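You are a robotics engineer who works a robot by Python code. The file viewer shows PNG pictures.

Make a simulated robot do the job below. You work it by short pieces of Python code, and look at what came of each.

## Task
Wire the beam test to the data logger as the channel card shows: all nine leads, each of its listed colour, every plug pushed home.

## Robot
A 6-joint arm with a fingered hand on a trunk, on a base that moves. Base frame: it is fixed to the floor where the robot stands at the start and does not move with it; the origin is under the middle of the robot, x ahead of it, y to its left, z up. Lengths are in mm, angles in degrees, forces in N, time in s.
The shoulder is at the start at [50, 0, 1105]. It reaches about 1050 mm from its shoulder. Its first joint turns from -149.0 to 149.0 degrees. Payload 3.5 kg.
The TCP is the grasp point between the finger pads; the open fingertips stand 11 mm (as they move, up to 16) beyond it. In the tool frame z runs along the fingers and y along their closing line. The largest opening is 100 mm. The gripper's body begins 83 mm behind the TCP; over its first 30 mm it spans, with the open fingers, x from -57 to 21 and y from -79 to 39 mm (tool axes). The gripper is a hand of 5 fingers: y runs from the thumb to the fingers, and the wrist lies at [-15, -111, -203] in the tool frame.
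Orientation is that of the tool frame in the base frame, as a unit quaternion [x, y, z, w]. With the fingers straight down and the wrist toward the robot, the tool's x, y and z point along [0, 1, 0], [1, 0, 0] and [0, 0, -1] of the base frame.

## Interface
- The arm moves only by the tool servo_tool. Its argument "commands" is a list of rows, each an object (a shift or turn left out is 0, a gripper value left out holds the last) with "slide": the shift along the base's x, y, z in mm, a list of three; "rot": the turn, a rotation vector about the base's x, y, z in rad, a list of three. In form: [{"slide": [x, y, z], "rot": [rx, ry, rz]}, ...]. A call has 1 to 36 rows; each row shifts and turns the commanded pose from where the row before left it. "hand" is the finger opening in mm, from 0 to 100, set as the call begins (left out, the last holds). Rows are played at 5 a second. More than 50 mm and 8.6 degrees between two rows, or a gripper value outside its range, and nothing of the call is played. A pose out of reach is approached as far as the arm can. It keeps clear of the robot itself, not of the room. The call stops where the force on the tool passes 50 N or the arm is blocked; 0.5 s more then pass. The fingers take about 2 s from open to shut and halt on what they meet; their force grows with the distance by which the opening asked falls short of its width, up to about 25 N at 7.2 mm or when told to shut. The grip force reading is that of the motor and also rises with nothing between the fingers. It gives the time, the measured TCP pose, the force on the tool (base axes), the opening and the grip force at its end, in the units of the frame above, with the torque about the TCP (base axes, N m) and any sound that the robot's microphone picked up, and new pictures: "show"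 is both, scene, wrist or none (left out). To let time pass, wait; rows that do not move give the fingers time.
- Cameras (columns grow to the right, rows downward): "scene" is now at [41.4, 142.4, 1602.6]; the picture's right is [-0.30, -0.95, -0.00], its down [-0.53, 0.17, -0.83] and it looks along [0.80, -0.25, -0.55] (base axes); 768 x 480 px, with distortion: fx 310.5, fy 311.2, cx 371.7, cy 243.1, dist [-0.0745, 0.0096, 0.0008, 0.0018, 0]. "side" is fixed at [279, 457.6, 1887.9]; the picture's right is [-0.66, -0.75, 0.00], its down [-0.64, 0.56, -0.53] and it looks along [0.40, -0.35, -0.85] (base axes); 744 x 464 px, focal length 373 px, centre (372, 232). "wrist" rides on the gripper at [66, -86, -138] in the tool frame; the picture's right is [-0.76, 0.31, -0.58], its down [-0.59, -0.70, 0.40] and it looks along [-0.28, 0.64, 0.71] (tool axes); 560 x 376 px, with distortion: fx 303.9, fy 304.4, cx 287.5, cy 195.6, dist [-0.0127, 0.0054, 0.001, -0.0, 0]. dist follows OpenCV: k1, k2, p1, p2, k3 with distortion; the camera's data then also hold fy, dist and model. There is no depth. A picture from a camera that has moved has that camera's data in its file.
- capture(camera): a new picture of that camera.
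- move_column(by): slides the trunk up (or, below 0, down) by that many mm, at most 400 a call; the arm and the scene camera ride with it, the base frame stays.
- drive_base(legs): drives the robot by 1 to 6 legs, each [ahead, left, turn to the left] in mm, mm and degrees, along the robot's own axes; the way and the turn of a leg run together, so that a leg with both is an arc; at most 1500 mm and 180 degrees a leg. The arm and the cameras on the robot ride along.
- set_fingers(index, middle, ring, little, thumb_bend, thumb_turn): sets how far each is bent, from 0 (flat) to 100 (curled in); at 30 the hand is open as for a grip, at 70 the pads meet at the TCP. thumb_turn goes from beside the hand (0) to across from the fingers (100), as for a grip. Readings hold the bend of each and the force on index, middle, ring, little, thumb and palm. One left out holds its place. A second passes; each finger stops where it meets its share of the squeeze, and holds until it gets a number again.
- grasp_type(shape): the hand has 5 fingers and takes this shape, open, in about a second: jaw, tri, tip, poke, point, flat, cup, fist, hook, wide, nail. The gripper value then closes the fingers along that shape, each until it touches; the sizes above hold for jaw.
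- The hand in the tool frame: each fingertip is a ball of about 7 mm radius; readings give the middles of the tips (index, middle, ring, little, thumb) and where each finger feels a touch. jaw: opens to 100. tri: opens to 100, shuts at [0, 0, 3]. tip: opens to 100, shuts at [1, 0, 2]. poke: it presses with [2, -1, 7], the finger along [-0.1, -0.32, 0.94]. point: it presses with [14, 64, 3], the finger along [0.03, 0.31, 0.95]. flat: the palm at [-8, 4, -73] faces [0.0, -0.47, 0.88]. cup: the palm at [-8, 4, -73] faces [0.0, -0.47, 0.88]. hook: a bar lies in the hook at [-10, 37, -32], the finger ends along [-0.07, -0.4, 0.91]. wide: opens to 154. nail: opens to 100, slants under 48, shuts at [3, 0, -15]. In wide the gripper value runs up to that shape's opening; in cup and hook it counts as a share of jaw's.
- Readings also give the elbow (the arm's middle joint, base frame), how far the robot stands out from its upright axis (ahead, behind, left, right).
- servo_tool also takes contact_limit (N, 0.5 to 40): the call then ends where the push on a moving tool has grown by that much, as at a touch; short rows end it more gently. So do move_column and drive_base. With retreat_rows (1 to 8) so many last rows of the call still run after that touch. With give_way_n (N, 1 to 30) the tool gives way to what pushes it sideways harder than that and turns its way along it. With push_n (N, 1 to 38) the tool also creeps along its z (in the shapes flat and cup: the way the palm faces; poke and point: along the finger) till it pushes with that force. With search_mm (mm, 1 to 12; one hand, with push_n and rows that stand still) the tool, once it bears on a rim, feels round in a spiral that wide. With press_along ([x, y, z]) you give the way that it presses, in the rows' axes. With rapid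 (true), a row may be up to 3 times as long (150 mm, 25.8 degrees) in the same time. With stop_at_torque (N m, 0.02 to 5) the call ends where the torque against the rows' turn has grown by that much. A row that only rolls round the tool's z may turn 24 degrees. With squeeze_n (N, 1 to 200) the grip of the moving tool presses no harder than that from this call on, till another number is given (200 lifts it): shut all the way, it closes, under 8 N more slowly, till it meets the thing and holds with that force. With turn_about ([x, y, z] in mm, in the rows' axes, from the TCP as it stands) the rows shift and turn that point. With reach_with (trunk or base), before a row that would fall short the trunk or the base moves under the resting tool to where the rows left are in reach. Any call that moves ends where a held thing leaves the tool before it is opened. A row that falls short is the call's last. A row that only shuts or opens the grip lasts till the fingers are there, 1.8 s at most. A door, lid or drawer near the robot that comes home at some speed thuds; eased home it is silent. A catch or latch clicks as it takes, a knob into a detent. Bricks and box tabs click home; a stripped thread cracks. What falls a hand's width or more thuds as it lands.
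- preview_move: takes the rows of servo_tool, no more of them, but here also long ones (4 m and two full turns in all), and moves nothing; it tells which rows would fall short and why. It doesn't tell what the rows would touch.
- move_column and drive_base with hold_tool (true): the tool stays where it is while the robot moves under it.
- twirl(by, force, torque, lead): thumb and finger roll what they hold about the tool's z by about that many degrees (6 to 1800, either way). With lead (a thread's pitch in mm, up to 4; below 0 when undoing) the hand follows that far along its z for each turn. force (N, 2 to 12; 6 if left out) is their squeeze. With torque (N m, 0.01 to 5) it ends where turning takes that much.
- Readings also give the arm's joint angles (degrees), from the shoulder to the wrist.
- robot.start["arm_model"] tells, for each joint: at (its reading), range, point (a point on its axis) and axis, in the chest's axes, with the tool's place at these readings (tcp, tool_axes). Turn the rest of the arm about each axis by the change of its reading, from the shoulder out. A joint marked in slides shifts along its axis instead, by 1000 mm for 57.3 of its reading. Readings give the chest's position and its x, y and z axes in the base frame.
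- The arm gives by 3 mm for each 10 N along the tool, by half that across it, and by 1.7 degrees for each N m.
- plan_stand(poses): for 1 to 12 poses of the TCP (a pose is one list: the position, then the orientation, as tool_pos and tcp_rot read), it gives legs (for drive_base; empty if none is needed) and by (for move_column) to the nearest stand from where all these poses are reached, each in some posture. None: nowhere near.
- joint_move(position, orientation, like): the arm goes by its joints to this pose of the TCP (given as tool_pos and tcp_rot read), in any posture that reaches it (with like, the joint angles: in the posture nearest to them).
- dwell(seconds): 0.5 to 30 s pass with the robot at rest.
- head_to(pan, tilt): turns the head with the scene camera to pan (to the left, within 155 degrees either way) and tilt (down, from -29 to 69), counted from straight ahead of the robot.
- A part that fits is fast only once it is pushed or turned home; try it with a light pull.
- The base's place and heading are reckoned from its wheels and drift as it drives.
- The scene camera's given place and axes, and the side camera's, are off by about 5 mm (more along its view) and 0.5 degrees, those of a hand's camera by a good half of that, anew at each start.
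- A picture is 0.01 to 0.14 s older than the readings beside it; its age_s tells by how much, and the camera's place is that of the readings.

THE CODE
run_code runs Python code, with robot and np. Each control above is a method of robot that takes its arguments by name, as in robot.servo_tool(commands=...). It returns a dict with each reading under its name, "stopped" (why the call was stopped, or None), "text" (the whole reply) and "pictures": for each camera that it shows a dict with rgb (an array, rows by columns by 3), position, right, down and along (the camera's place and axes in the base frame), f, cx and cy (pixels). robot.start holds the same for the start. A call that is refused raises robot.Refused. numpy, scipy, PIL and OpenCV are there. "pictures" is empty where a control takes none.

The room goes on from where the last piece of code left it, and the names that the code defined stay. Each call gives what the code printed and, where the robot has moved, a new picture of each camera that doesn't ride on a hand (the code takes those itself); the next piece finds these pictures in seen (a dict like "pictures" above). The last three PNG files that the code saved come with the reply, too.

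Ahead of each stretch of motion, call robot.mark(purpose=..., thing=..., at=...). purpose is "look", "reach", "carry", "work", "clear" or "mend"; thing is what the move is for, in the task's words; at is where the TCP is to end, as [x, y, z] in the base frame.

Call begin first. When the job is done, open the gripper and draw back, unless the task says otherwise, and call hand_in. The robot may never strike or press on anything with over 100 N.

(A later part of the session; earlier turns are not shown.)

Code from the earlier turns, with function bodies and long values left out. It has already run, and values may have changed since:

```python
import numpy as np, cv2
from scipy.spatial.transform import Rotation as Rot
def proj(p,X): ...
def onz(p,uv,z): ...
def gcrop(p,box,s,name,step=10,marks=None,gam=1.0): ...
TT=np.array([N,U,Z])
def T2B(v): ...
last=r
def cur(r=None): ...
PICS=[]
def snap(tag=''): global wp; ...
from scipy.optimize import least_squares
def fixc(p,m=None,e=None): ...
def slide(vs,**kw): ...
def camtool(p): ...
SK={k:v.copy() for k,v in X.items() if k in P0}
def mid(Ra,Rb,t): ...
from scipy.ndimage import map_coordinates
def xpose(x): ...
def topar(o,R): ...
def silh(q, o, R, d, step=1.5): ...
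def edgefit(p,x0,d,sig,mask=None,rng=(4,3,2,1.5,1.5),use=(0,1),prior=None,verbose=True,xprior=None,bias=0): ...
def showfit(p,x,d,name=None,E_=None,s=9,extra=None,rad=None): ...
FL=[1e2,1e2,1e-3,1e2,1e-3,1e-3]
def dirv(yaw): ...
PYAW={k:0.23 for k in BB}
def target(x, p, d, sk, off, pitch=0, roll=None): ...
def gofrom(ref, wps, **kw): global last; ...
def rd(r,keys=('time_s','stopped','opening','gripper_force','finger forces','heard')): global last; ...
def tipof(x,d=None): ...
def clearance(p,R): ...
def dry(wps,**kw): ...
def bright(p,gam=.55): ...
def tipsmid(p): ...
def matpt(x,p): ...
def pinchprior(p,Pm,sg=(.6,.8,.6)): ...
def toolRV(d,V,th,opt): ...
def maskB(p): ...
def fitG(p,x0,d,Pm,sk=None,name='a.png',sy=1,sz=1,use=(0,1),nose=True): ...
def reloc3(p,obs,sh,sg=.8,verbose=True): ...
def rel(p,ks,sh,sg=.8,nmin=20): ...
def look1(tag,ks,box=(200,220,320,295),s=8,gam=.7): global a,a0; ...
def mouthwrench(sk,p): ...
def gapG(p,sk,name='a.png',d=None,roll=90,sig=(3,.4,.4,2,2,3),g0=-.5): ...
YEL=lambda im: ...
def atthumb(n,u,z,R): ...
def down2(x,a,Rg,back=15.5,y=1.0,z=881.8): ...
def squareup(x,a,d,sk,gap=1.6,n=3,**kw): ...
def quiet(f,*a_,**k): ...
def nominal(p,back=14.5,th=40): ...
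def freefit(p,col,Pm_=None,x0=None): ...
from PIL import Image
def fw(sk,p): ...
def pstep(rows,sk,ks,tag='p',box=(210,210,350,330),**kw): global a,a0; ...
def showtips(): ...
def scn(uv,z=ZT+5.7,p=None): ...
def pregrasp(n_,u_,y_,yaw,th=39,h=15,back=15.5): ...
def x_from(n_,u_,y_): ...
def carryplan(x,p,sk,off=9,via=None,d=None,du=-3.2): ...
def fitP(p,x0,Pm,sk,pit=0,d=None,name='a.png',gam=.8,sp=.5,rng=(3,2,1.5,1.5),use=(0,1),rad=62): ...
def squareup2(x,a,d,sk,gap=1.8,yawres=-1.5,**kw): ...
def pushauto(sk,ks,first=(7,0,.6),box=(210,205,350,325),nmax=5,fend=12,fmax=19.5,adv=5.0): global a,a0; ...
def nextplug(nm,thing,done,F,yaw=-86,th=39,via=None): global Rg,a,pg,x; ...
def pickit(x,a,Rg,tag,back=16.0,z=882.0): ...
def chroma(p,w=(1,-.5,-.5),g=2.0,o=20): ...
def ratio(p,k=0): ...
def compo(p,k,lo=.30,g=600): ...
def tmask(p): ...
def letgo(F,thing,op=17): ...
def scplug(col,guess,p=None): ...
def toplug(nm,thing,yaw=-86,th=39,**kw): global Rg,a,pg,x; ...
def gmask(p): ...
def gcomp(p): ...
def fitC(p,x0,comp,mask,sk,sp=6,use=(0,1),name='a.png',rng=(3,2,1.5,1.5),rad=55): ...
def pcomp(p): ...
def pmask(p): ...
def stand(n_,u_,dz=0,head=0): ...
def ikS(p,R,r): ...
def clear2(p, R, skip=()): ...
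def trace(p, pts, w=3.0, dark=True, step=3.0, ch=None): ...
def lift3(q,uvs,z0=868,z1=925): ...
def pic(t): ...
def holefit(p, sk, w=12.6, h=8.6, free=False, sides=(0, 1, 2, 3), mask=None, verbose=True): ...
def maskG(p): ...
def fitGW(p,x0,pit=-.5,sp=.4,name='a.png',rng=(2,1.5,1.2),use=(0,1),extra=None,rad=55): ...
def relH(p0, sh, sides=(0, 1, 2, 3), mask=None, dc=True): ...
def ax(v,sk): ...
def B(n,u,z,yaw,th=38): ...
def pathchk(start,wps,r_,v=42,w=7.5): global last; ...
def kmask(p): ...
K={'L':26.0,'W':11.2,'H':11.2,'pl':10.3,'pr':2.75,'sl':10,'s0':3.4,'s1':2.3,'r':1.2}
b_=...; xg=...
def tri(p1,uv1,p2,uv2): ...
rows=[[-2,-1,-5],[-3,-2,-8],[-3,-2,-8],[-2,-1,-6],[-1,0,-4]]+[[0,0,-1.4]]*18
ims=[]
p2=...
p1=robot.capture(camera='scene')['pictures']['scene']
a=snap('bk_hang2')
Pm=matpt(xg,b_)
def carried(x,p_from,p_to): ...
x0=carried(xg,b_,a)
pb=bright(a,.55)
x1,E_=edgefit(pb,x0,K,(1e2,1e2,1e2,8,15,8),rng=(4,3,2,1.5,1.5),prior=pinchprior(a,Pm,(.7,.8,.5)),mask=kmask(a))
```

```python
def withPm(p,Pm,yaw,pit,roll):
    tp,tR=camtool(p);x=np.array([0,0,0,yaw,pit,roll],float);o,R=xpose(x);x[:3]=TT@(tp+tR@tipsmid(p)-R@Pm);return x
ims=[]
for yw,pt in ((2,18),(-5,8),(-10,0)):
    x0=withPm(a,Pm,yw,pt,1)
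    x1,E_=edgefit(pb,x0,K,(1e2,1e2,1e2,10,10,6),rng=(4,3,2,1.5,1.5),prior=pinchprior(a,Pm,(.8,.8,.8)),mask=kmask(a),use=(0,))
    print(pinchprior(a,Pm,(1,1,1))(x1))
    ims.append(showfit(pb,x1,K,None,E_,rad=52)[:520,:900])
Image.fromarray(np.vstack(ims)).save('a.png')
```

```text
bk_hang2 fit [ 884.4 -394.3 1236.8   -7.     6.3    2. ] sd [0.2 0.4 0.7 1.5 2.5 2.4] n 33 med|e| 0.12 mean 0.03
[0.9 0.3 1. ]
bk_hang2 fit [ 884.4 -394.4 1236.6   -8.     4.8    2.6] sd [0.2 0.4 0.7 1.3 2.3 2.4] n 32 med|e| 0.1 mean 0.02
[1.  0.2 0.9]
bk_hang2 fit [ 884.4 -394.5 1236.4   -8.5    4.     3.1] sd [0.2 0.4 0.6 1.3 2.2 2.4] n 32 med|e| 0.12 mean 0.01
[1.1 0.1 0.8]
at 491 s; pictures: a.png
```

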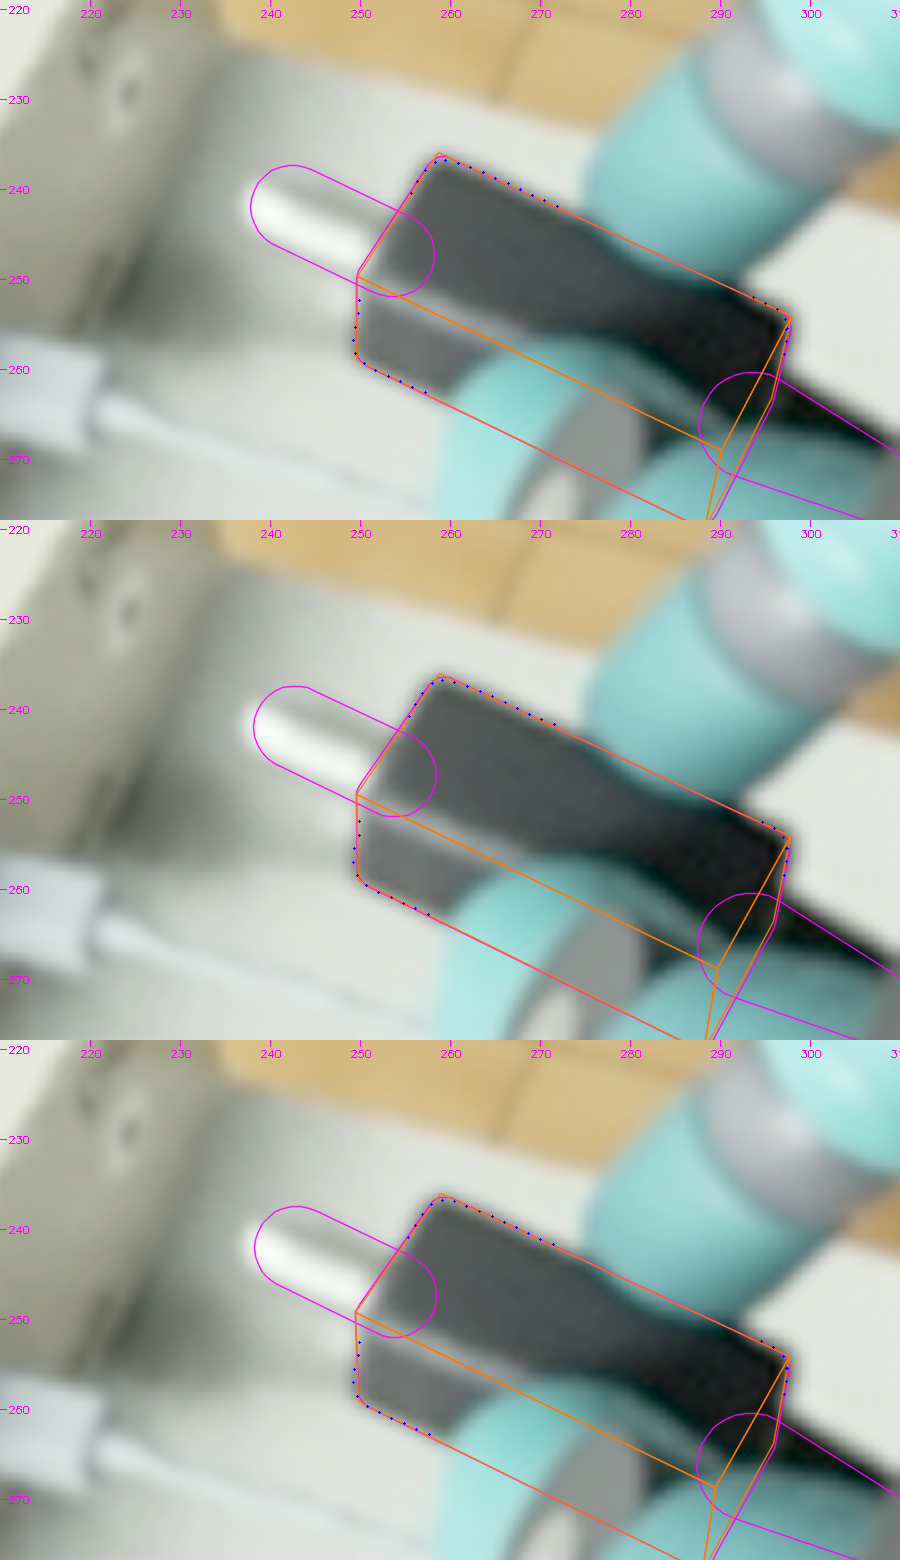

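```python
x1,E_=edgefit(pb,withPm(a,Pm,-5,6,1),K,(1e2,1e2,1e2,10,10,6),rng=(4,3,2,1.5,1.5),prior=pinchprior(a,Pm,(.8,.8,.8)),mask=kmask(a),use=(0,))
xx=x1.copy();xx[5]=0
pt,Rt=target(xx,a,K,'hdc',12,pitch=0);pt=pt+T2B([1.2,-2.8,-.6])
print(TT@pt,'tool x',TT@Rt[:,0],'z',TT@Rt[:,2],clearance(pt,Rt),clearance(pt+T2B([22,0,0]),Rt))
Rc=camtool(a)[1]
wps=[(T2B([866,-440,1190]),mid(Rc,Rt,.15)),(T2B([873,-512,1110]),mid(Rc,Rt,.4)),(T2B([905,-570,1030]),mid(Rc,Rt,.65)),(T2B([962,-591,955]),mid(Rc,Rt,.9)),(pt,Rt)]
dry(wps,v=28)
```

```text
bk_hang2 fit [ 884.4 -394.4 1236.5   -8.1    4.7    2.7] sd [0.2 0.4 0.7 1.3 2.3 2.4] n 32 med|e| 0.1 mean 0.02
[1018.7 -595.1  920.8] tool x [0.8 0.1 0.6] z [ 0.5  0.1 -0.8] (26.6, 'hub', 0) (4.6, 'hub', 0)
17 [(275.0, 'card', 0), (268.4, 'card', 0), (261.9, 'card', 0), (256.0, 'card', 1), (249.3, 'card', 1), (241.9, 'hub', 0), (225.9, 'hub', 0), (208.4, 'hub', 0), (189.0, 'hub', 0), (168.4, 'table', 6), (147.0, 'table', 6), (124.3, 'table', 6), (102.2, 'table', 6), (83.0, 'table', 6), (63.4, 'hub', 0), (38.6, 'hub', 0), (26.6, 'hub', 0)]
[[-32, -69, 94], [-28, -60, 89], [-24, -52, 84], [-21, -44, 79], [-21, -39, 78], [-22, -37, 79], [-23, -36, 80]] margin 20
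every row is in reach
fingertips at the last pose, as now bent (base frame): [[1117.0, -412.0, 919.0], [1072.0, -398.0, 958.0], [1057.0, -401.0, 955.0], [1046.0, -407.0, 955.0], [1109.0, -391.0, 920.0]]
at 491 s; pictures: scene, side
```

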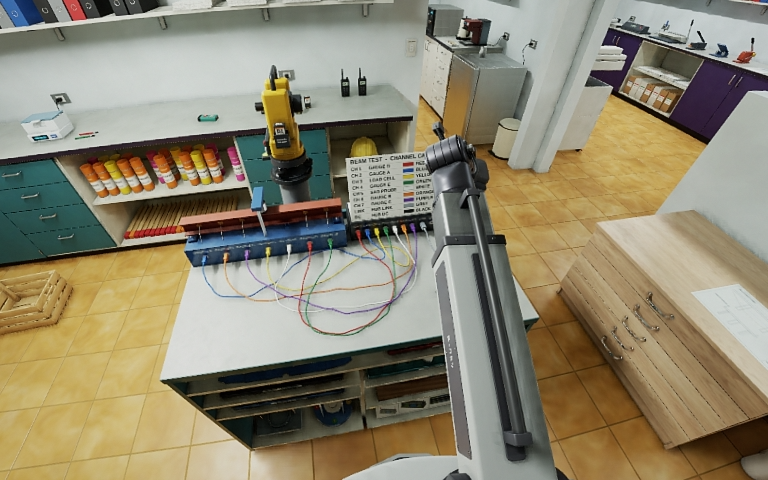

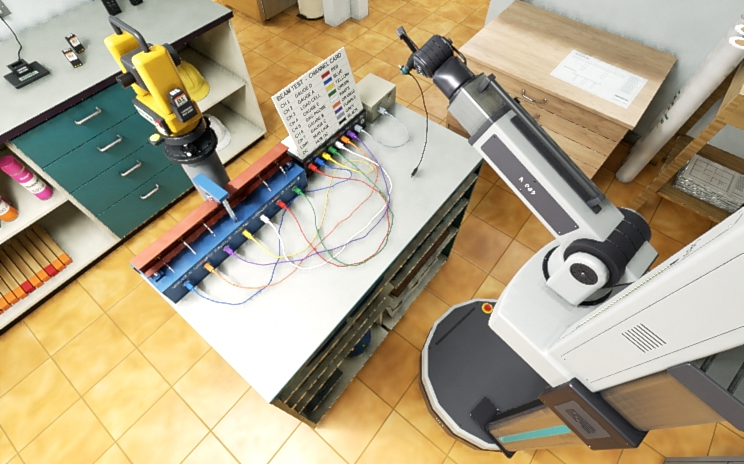

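```python
robot.mark(purpose='carry',thing='black lead, to HUB DC',at=[float(v) for v in pt])
a_h=a;x_h=x1
r=gofrom(a,wps,v=28)
a0=snap('bk_front');a=rel(a0,['hdc'],[-1.2,2.6,1.1],sg=1.2);pb=bright(a,.55)
x0=carried(x_h,a_h,a)
x,E_=edgefit(pb,x0,K,(1e2,1e2,1e2,10,10,6),rng=(4,3,2,1.5,1.5),prior=pinchprior(a,Pm,(.8,.8,.8)),mask=kmask(a),use=(0,))
print('e',TT@(SK['hdc']-tipof(x,K)),pinchprior(a,Pm,(1,1,1))(x),r['fingertips'][0],r['fingertips'][4])
showfit(pb,x,K,'a.png',E_,rad=70,extra=[SK['hdc']]);gcrop(a,(190,200,330,300),7,'b.png')
```

```text
time_s:494.8 | opening:14.0 | gripper_force:11.5 | finger forces:[8.9, 0.1, 0.0, 0.0, 8.9, 0.1]
   table [1018.7 -594.9  921.2] err [0.  0.2 0.4] [-0.1  0.  -0.3] F [-0.2 -0.5 -0.7]
reloc ['hdc'] shift [-1.4  1.6  1.5] rot [-0.02, -0.0, -0.01] res [0.0, -0.0]
bk_front fit [1035.  -592.2  919.9    4.9    1.8    2.6] sd [0.2 0.4 0.7 1.6 2.6 2.5] n 33 med|e| 0.08 mean -0.02
e [14.3 -0.7 -3. ] [0.9 0.1 0.4] [1.7, 12.9, 2.7] [0.7, -9.3, 1.7]
at 495 s; pictures: scene, side, a.png, b.png
```

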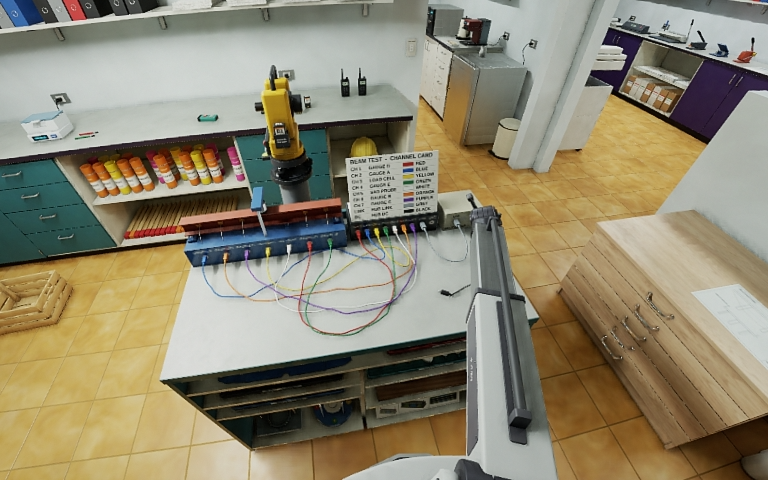

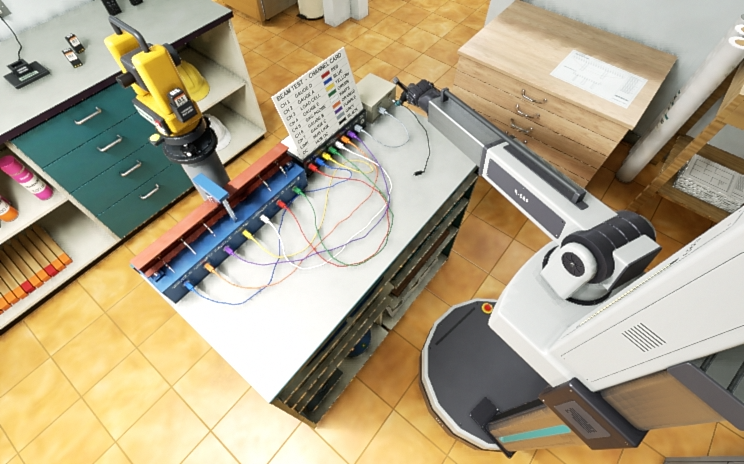

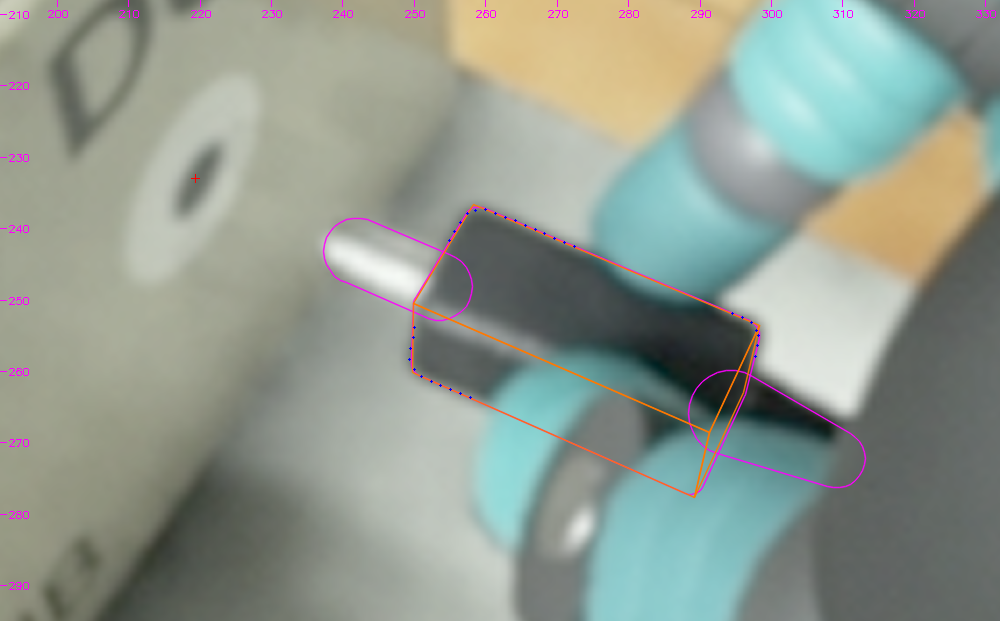

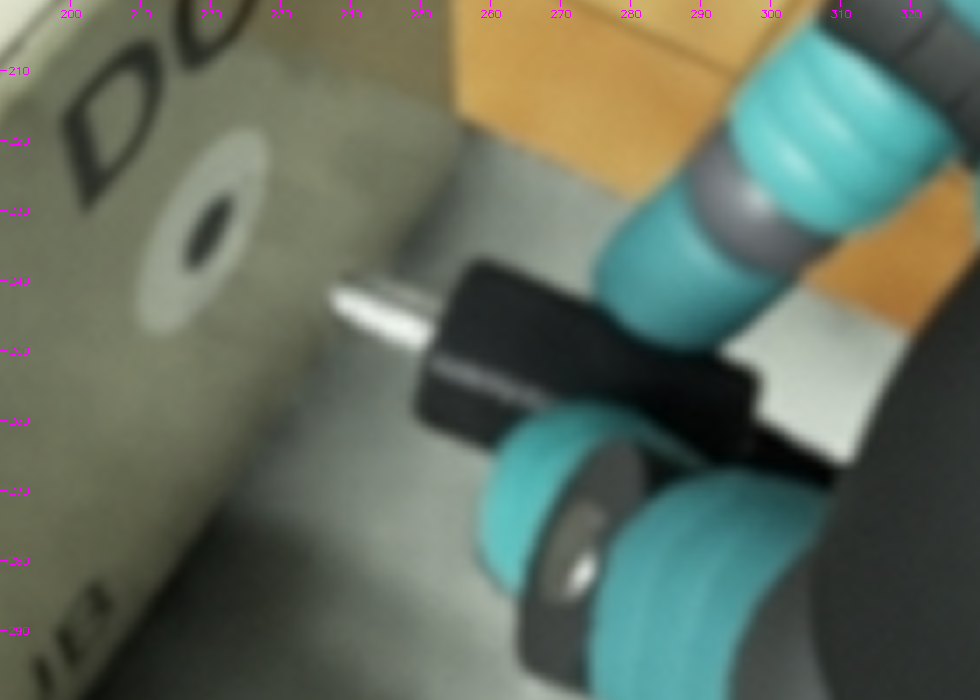

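```python
def avgsnap(tag,n=4):
    ps=[robot.capture(camera='wrist')['pictures']['wrist'] for i in range(n)];p=dict(ps[0]);p['rgb']=np.round(np.mean([q['rgb'].astype(float) for q in ps],0)).astype(np.uint8);p['tag']=tag;p['r']=last;PICS.append(p);return p
a0=avgsnap('bk_front_avg',6);a=rel(a0,['hdc'],[-1.2,2.6,1.1],sg=1.2)
pre=pic('bk_pre');gr=pic('bk_grip')
def edges_out(p,x,d,mask,use=(0,),rg=2.0):
    # outermost strong edge along each silhouette normal
    q=fixc(p);img=p['rgb'].astype(np.float32).mean(2);hm=cv2.dilate(mask,np.ones((3,3),np.uint8));o,R=xpose(x);S,_=silh(q,o,R,d,step=1.0);M=[]
    for ip,V,r_,uv,n in S:
        if ip not in use: continue
        t=np.arange(-rg-1.5,rg+1.51,.25);L_=uv+t[:,None]*n
        if map_coordinates(hm,[L_[:,1],L_[:,0]],order=0,mode='nearest')[np.abs(t)<=2.5].any(): continue
        pr=map_coordinates(img,[L_[:,1],L_[:,0]],order=3,mode='nearest');g=pr[6:]-pr[:-6];tt=t[3:-3]
        i=int(np.argmax(g))
        if g[i]<14 or i in(0,len(g)-1): continue
        lo=max(0,i-4);hi=min(len(g),i+5);w_=np.maximum(g[lo:hi]-.6*g[i],0);tm=(w_*tt[lo:hi]).sum()/w_.sum()
        M.append((V,r_,uv+tm*n,n,min(1,g[i]/45),ip))
    return M
def fitK(p,x0,d,sig,mask,prior=None,n=3,use=(0,),xp=None,verbose=True):
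    q=fixc(p);x=np.array(x0,float);xp=x.copy() if xp is None else np.array(xp,float);sig=np.array(sig,float)
    for it in range(n):
        M=edges_out(p,x,d,mask,use,rg=3 if it==0 else 1.5)
        V=np.array([m_[0] for m_ in M]);rr=np.array([m_[1] for m_ in M]);E_=np.array([m_[2] for m_ in M]);Nn=np.array([m_[3] for m_ in M]);wt=np.array([m_[4] for m_ in M])
        def res(xx,full=True):
            o,R=xpose(xx);W_=o+V@R.T;e=((proj(q,W_)-E_)*Nn).sum(1)+rr*q['f']/((W_-q['position'])@q['along'])
            if not full: return e
            z=e*wt/.4;z=np.sign(z)*np.sqrt(2*np.log1p(z*z/2))
            return np.r_[z,(xx-xp)/sig,prior(xx) if prior else []]
        s=least_squares(res,x);x=s.x
    sd=np.sqrt(np.diag(np.linalg.pinv(s.jac.T@s.jac)));e=res(x,False)
    if verbose: print(p.get('tag'),x,'sd',sd,'n',len(M),'rms',round(float(np.sqrt(np.mean(e**2))),2),'cost',round(s.cost,1))
    return x,E_,s.cost
for L_,W_ in ((25.6,11.2),(26,11.2),(26.4,11.2),(26,10.8),(26,11.6),(26.4,11.6)):
    d=dict(K,L=L_,W=W_,H=W_);print(L_,W_)
    fitK(pre,[687.2,351.8,872+W_/2,89.6,0,0],d,FL,kmask(pre))
    fitK(gr,[687.7,350.4,872.3+W_/2,92,0,0],d,(9,9,.4,9,.7,1.5),kmask(gr))
    xx,_,_=fitK(a,x,d,(1e2,1e2,1e2,15,15,6),kmask(a),prior=pinchprior(a,Pm,(1.2,.8,1.2)));print('    e',TT@(SK['hdc']-tipof(xx,K)),pinchprior(a,Pm,(1,1,1))(xx))
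```

```text
reloc ['hdc'] shift [-1.4  1.6  1.4] rot [-0.02, -0.0, -0.01] res [0.0, -0.0]
25.6 11.2
bk_pre [687.2 352.1 877.6  89.8  -0.    0. ] sd [0.1 0.1 0.  0.4 0.  0. ] n 49 rms 0.14 cost 2.6
bk_grip [687.5 350.5 878.4  94.9   0.    1.5] sd [0.2 0.1 0.4 0.6 0.7 1.3] n 43 rms 0.36 cost 11.8
bk_front_avg [1034.3 -590.9  922.4    7.2    5.5    2.3] sd [0.2 0.4 0.7 1.4 2.4 2.1] n 49 rms 0.19 cost 5.5
    e [15.2 -2.4 -6.2] [ 1.1 -0.7 -1.2]
26 11.2
bk_pre [687.2 352.1 877.6  89.8  -0.    0. ] sd [0.1 0.1 0.  0.4 0.  0. ] n 50 rms 0.14 cost 2.8
bk_grip [687.7 350.7 878.3  94.6  -0.2   1.3] sd [0.2 0.1 0.4 0.6 0.7 1.2] n 45 rms 0.27 cost 8.7
bk_front_avg [1034.7 -591.6  921.     5.9    3.     4.4] sd [0.2 0.3 0.6 1.4 2.4 2.1] n 49 rms 0.14 cost 3.0
    e [14.6 -1.4 -4.3] [ 1.1 -0.1 -0.3]
26.4 11.2
bk_pre [687.2 352.1 877.6  89.8  -0.    0. ] sd [0.1 0.1 0.  0.4 0.  0. ] n 50 rms 0.15 cost 2.9
bk_grip [687.9 350.9 877.9  94.3  -0.3   1. ] sd [0.2 0.1 0.4 0.6 0.7 1.2] n 43 rms 0.26 cost 7.1
bk_front_avg [1035.2 -592.4  919.5    4.1   -0.2    6.7] sd [0.2 0.3 0.6 1.2 2.1 2.2] n 50 rms 0.13 cost 3.1
    e [14.1 -0.4 -2.2] [1.1 0.3 0.5]
26 10.8
bk_pre [687.6 352.3 877.4  89.8   0.    0. ] sd [0.1 0.1 0.  0.4 0.  0. ] n 50 rms 0.17 cost 3.3
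bk_grip [688.  350.8 878.2  94.6   0.    1.7] sd [0.2 0.1 0.4 0.6 0.7 1.4] n 43 rms 0.53 cost 16.9
bk_front_avg [1034.5 -591.1  922.     7.     4.3   11.3] sd [0.2 0.4 0.8 1.9 3.2 3.6] n 48 rms 0.18 cost 6.2
    e [14.9 -2.1 -5.6] [ 1.3  0.  -1. ]
26 11.6
bk_pre [686.8 351.9 877.8  89.7  -0.   -0. ] sd [0.1 0.1 0.  0.4 0.  0. ] n 51 rms 0.17 cost 3.7
bk_grip [687.6 350.5 878.2  94.   -0.3  -1.1] sd [0.2 0.1 0.3 0.6 0.7 1.1] n 47 rms 0.23 cost 6.2
bk_front_avg [1034.8 -591.7  920.7    6.7    4.6   -2.9] sd [0.2 0.3 0.7 1.2 2.  1.5] n 49 rms 0.17 cost 4.1
    e [14.6 -1.5 -4.3] [ 0.7 -0.2  0.3]
26.4 11.6
bk_pre [686.8 351.9 877.8  89.8  -0.   -0. ] sd [0.1 0.1 0.  0.4 0.  0. ] n 49 rms 0.17 cost 3.5
bk_grip [687.8 350.8 877.8  93.9  -0.4  -1.3] sd [0.2 0.1 0.3 0.6 0.7 1.1] n 46 rms 0.23 cost 6.3
bk_front_avg [1035.3 -592.5  919.1    5.2    1.9   -0.8] sd [0.2 0.3 0.6 1.1 1.9 1.6] n 50 rms 0.17 cost 4.5
    e [14.  -0.4 -2.2] [0.6 0.4 1.3]
at 495 s; pictures: none, as the robot has not moved
```

```python
K.update(L=26.4,W=11.4,H=11.4)
xg,E_,_=fitK(gr,[687.7,350.4,877.8,94,0,0],K,(9,9,.3,9,.5,1.0),kmask(gr));Pm=matpt(xg,gr);print('Pm',Pm)
def norear(p):
    m=kmask(p).copy();m[:,297:]=1;return m
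print('grip picture, free pitch:')
fitK(gr,xg,K,(1e2,1e2,1e2,15,15,2),norear(gr),prior=pinchprior(gr,Pm,(1.2,.8,.5)))
ims=[]
for msk,rs in ((norear,2),(norear,6),(kmask,3)):
    x_=x.copy();x_[5]=0
    xx,E_,_=fitK(a,x_,K,(1e2,1e2,1e2,15,15,rs),msk(a),prior=pinchprior(a,Pm,(1.2,.8,.5)));print('    e',TT@(SK['hdc']-tipof(xx,K)),pinchprior(a,Pm,(1,1,1))(xx))
showfit(bright(a,.6),xx,K,'a.png',E_,rad=50,extra=[SK['hdc']]);showfit(bright(gr,.6),xg,K,'b.png',None,rad=50)
```

```text
bk_grip [687.9 350.8 877.8  94.2  -0.2   0.1] sd [0.2 0.1 0.3 0.5 0.5 0.9] n 47 rms 0.23 cost 6.1
Pm [-16.2   0.5   4.2]
grip picture, free pitch:
bk_grip [687.9 350.8 877.5  95.1  -1.7   0.7] sd [0.4 0.2 0.7 2.  2.7 1.6] n 35 rms 0.14 cost 1.9
bk_front_avg [1035.1 -592.   920.     7.8    6.     0.6] sd [0.2 0.4 0.8 1.6 2.5 1.5] n 38 rms 0.13 cost 2.1
    e [14.3 -1.3 -3.9] [ 0.7  0.  -0. ]
bk_front_avg [1035.2 -592.1  919.9    7.5    5.5    1.2] sd [0.3 0.5 0.9 2.2 3.  2.1] n 38 rms 0.13 cost 2.0
    e [14.3 -1.2 -3.7] [0.7 0.1 0. ]
bk_front_avg [1035.3 -592.5  919.2    5.8    2.7    2. ] sd [0.1 0.3 0.5 1.2 2.1 1.6] n 49 rms 0.14 cost 3.2
    e [14.  -0.6 -2.5] [1.  0.  0.1]
at 495 s; pictures: a.png, b.png
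```

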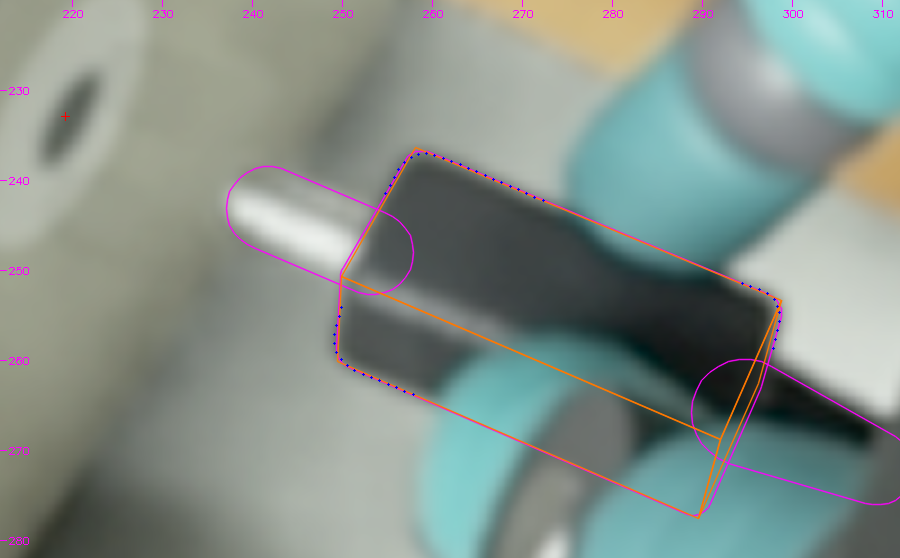

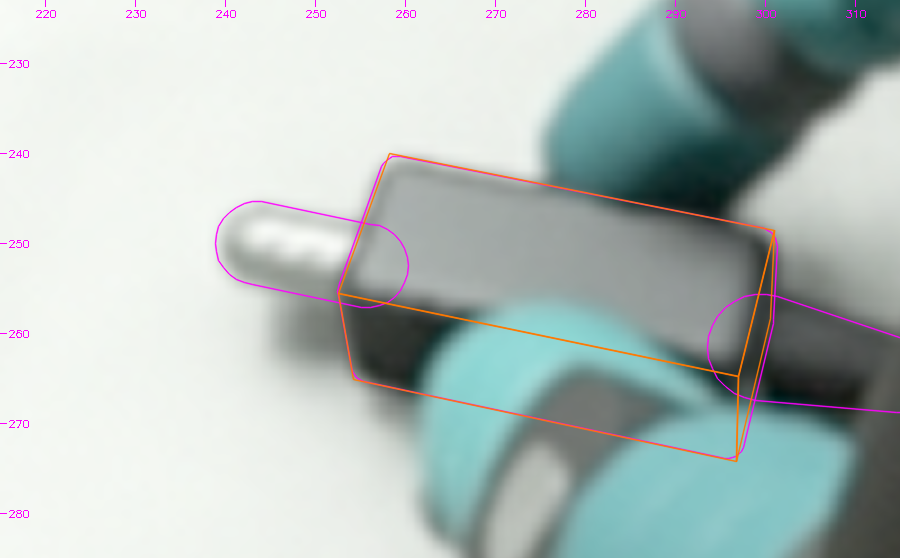

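```python
xb=xx.copy();xb[1]+=.1;xb[2]+=.2;xb[3]=6.2;xb[4]=3.3;xb[5]=1
def sq3(x,a,d,sk,gap,yawres=-2,pit=1.0):
    xq=np.array(x);t=tipof(x,d);xq[3]-=yawres;xq[:3]+=TT@(t-tipof(xq,d))
    pt,Rt_=target(xq,a,d,sk,gap,pitch=pit)
    o_,R_=xpose(xq);tp,tR=camtool(a);tipn=pt+Rt_@tR.T@(tipof(xq,d)-tp);pt=pt+(SK[sk]-dirv(PYAW[sk])*gap-tipn)
    dd=TT@(pt-tp);w_=Rot.from_matrix(Rt_@tR.T).as_rotvec();print('   step',dd,np.degrees(TT@w_))
    rows=[{'slide':[float(v) for v in T2B([dd[0]*i,dd[1]*j,dd[2]*j])],'rot':[float(v) for v in w_*j]} for i,j in((.35,.55),(.4,.45),(.25,0))]
    r=robot.servo_tool(commands=rows);rd(r);return r
a_prev=a
r=sq3(xb,a,K,'hdc',2.6,-2,1.3)
a0=avgsnap('bk_sq',5);a=rel(a0,['hdc'],a_prev['sh'],sg=1.0)
x0=carried(xb,a_prev,a);print('pred',x0,'e',TT@(SK['hdc']-tipof(x0,K)))
for msk in (norear,kmask):
    x,E_,_=fitK(a,x0,K,(1e2,1e2,1e2,15,15,2.5),msk(a),prior=pinchprior(a,Pm,(1.2,.8,.5)));print('    e',TT@(SK['hdc']-tipof(x,K)),pinchprior(a,Pm,(1,1,1))(x))
print(r['fingertips'][0],r['fingertips'][4],TT@camtool(a)[0])
showfit(bright(a,.7),x,K,'a.png',E_,rad=55,extra=[SK['hdc']]);gcrop(a,(210,210,310,280),10,'b.png')
```

```text
step [11.6  2.4 -1.8] [-0.2  2.  -6.2]
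time_s:496.1 | opening:14.5 | gripper_force:11.5 | finger forces:[8.5, 0.0, 0.1, 0.0, 8.5, 0.1]
reloc ['hdc'] shift [-1.4  1.7  1.4] rot [0.0, -0.0, 0.0] res [-0.0, 0.0]
pred [1048.  -593.4  916.2    0.3    1.5    1.1] e [1.3 1.3 0.7]
bk_sq [1048.4 -592.7  917.8    1.7    7.     1.6] sd [0.2 0.7 1.4 3.  5.4 1.9] n 38 rms 0.48 cost 7.5
    e [ 1.   0.4 -1.9] [ 1.2 -0.3  0.1]
bk_sq [1048.1 -592.8  917.3    0.9    3.2    1.3] sd [0.1 0.4 0.8 1.9 3.4 1.6] n 47 rms 0.45 cost 10.6
    e [ 1.2  0.6 -0.7] [ 1.4 -0.4 -0.4]
[1.7, 12.9, 2.7] [0.7, -9.3, 1.7] [1028.4 -591.4  920.8]
at 496 s; pictures: scene, side, a.png, b.png
```

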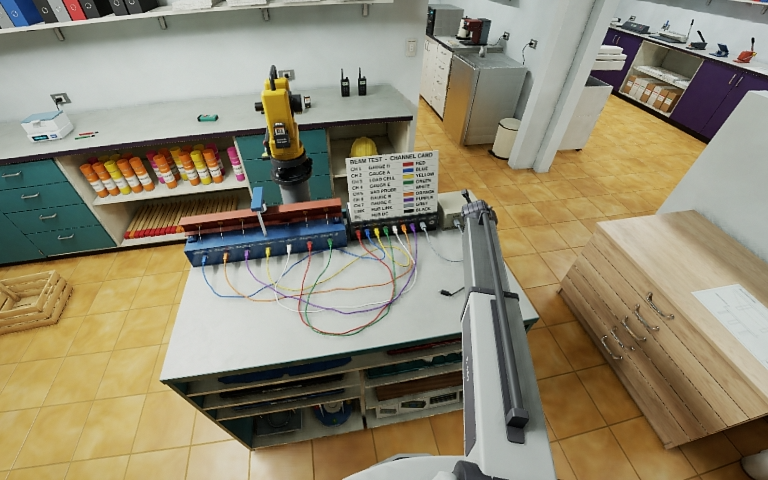

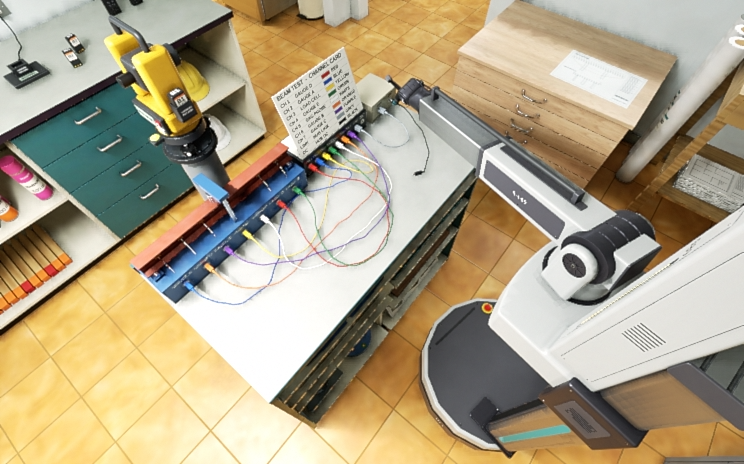

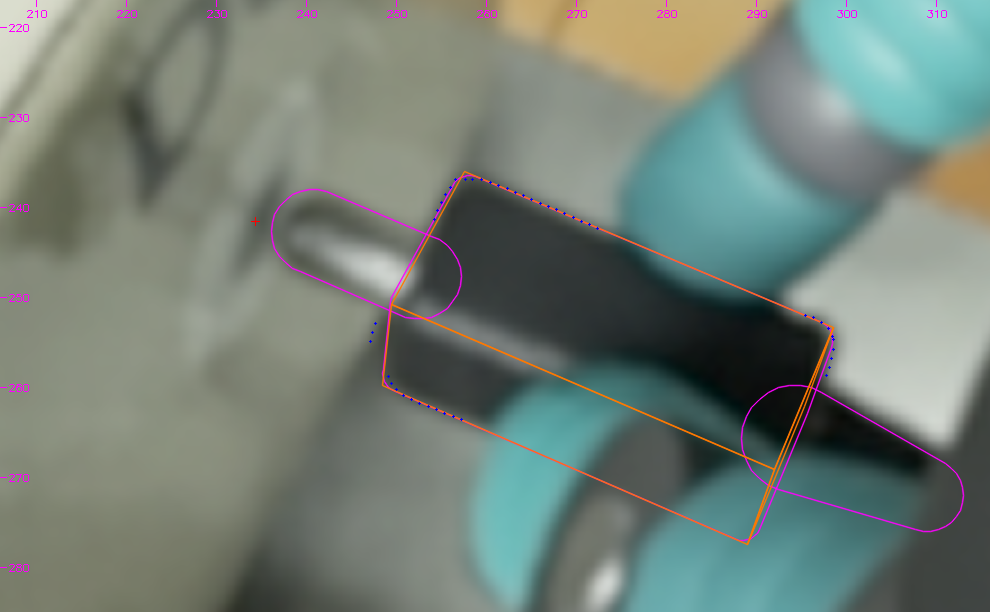

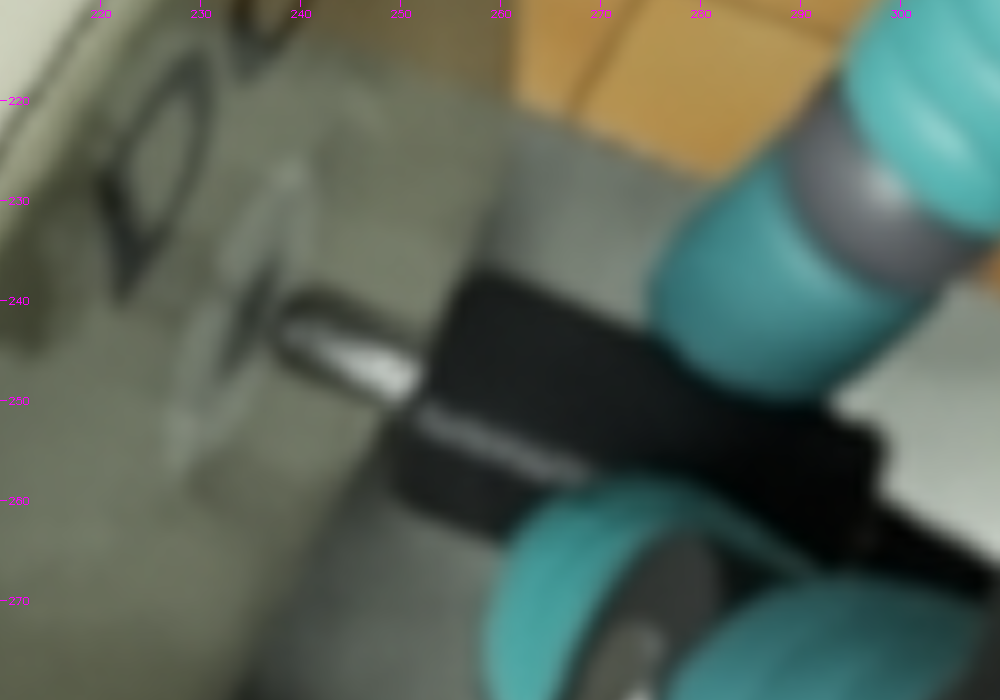

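```python
robot.mark(purpose='work',thing='black lead, plug into HUB DC',at=[float(v) for v in cur()[0]+T2B([12,1.3,0])])
x_sq=x;a_sq=a
r=slide([[.2,.9,0],[1.6,.1,0],[1.8,.05,0],[1.8,.05,0]],contact_limit=2.5)
a0=avgsnap('bk_in1',3);a=reloc3(a0,{},a_sq['sh']) if False else dict(fixc(a0,None,np.r_[T2B(a_sq['sh']),0,0,0]),sh=a_sq['sh'])
print(TT@camtool(a)[0],TT@camtool(a_sq)[0])
a=rel(a0,[],a_sq['sh']);print(TT@camtool(a)[0]);F,C=mouthwrench('hdc',a)
gcrop(a,(210,210,310,280),10,'b.png',marks=proj(fixc(a),[SK['hdc']]))
```

```text
time_s:497.6 | stopped:stopped in row 4: the force on the tool chan | opening:11.1 | gripper_force:14.8 | finger forces:[11.6, 0.0, 0.1, 0.0, 11.1, 0.0]
   table [1034.8 -593.4  919.4] F [-0.3 -0.2 -0.9] M [0.0, 0.0, 0.0]
[1033.5 -593.5  920. ] [1028.4 -591.4  920.8]
[1032.1 -590.5  920.9]
   F [-0.3 -0.2 -0.9] r [27.5 -1.5 -3.7] couple [ -0. -26.   7.] tips [1.7, 12.9, 2.7] [0.4, -6.8, 2.7] 11.6 11.1 [[0.3, 9.3, 3.0], None, None, None, [0.9, -2.4, 1.5]]
at 498 s; pictures: scene, side, b.png
```

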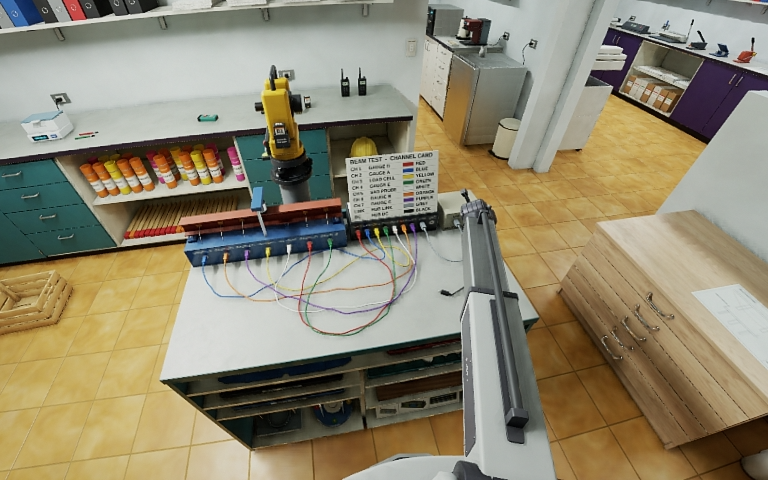

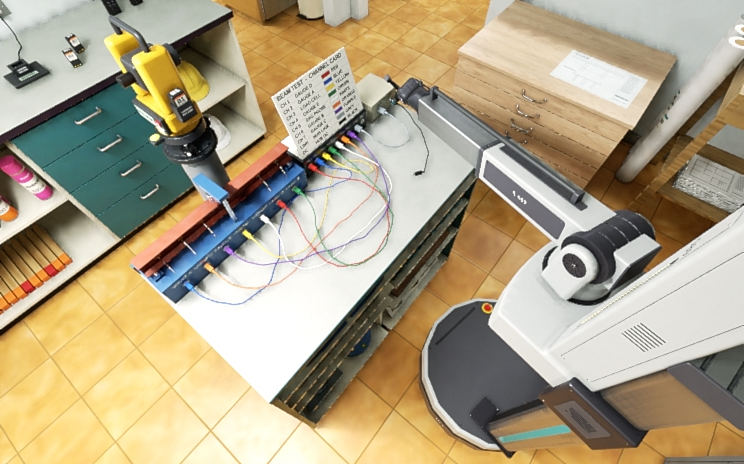

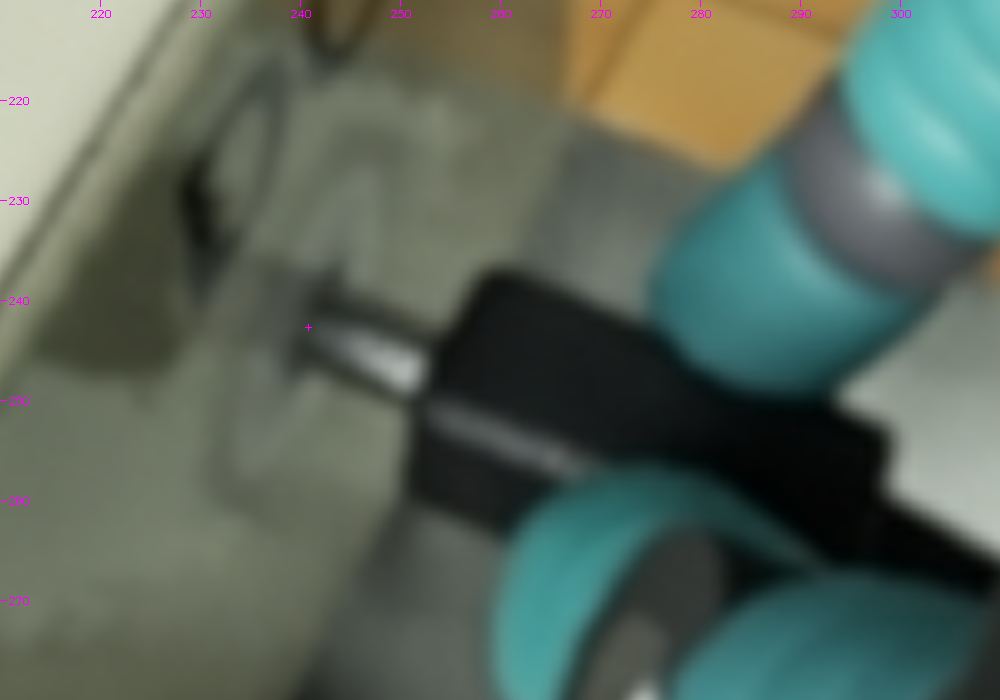

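```python
x0=carried(x_sq,a_sq,a)
def kmask2(p):
    m=kmask(p).copy();return m
x,E_,_=fitK(a,x0,K,(1e2,1e2,1e2,15,2,2.5),kmask(a),prior=pinchprior(a,Pm,(1.5,.8,.6)));print('    e',TT@(SK['hdc']-tipof(x,K)),pinchprior(a,Pm,(1,1,1))(x))
showfit(bright(a,.7),x,K,'a.png',E_,rad=55,extra=[SK['hdc']]);print(r['text'][:600])
```

```text
bk_in1 [1051.5 -593.2  915.6    0.4    2.5    2.1] sd [0.1 0.3 0.5 0.9 1.5 1.6] n 47 rms 0.16 cost 3.4
    e [-2.2  1.2  1.1] [ 0.4 -0.3  0.2]
time_s: 497.6
tool_pos: [1125.6, -394.9, 919.4]
tcp_rot: [0.954, 0.119, 0.271, -0.042]
force: [-0.3, -0.3, -0.9]
moment: [0.0, 0.0, 0.0]
opening: 11.1
gripper_force: 14.8
shape: tip
bend: [65.0, 100.0, 100.0, 100.0, 68.0, 100.0]
finger forces: [11.6, 0.0, 0.1, 0.0, 11.1, 0.0]
fingertips: [[1.7, 12.9, 2.7], [-8.1, -16.2, -49.9], [-22.0, -19.4, -56.0], [-32.0, -17.3, -62.7], [0.4, -6.8, 2.7]]
touch: [[0.3, 9.3, 3.0], -, -, -, [0.9, -2.4, 1.5]]
joint angles: [11.7, 80.8, 0.0, 15.8, -30.6, -42.1, 90.3]
elbow: [885.6, -301.3, 1101.0]
joints allow a turn about the tool's z of: [40.0, -30.0]
trunk tr
at 498 s; pictures: a.png
```

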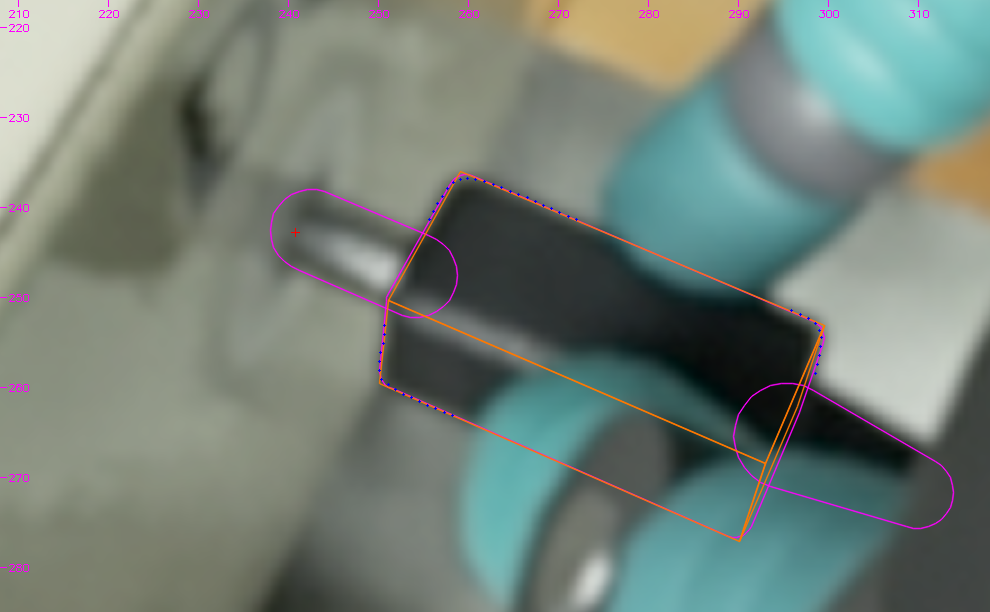

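```python
a_prev=a;x_prev=x
r,F,C=pstep([[1.8,.2,.2],[2.4,.15,.2],[1.8,0,.1]],'hdc',[],box=(215,205,330,295))
x,E_,_=fitK(a,carried(x_prev,a_prev,a),K,(1e2,1e2,1e2,15,3,2.5),kmask(a),prior=pinchprior(a,Pm,(2,.8,.6)));print('    e',TT@(SK['hdc']-tipof(x,K)),pinchprior(a,Pm,(1,1,1))(x))
showfit(bright(a,.7),x,K,'a.png',E_,rad=55,extra=[SK['hdc']])
```

```text
time_s:498.7 | opening:7.6 | gripper_force:25.1 | finger forces:[21.3, 0.0, 0.0, 0.0, 19.7, 0.0]
   table [1039.3 -593.7  920.5] F [-4.  -0.5  0.2] M [-0.006, 0.021, -0.02]
   F [-4.  -0.5  0.2] r [23.4 -1.7 -4.6] couple [-4.  8. -2.] tips [1.7, 12.9, 2.7] [0.1, -6.5, 1.8] 21.3 19.7 [[1.6, 9.2, 2.7], None, None, None, [-0.3, -3.4, 2.4]]
   tcp [1036.2 -590.3  921.8]
p [1054.  -592.6  915.9    3.7    0.4    1.4] sd [0.1 0.3 0.6 1.1 1.7 1.8] n 44 rms 0.15 cost 3.1
    e [-4.7 -0.1  1.2] [-0.6 -0.2 -0.1]
at 499 s; pictures: scene, side, z.png, a.png
```

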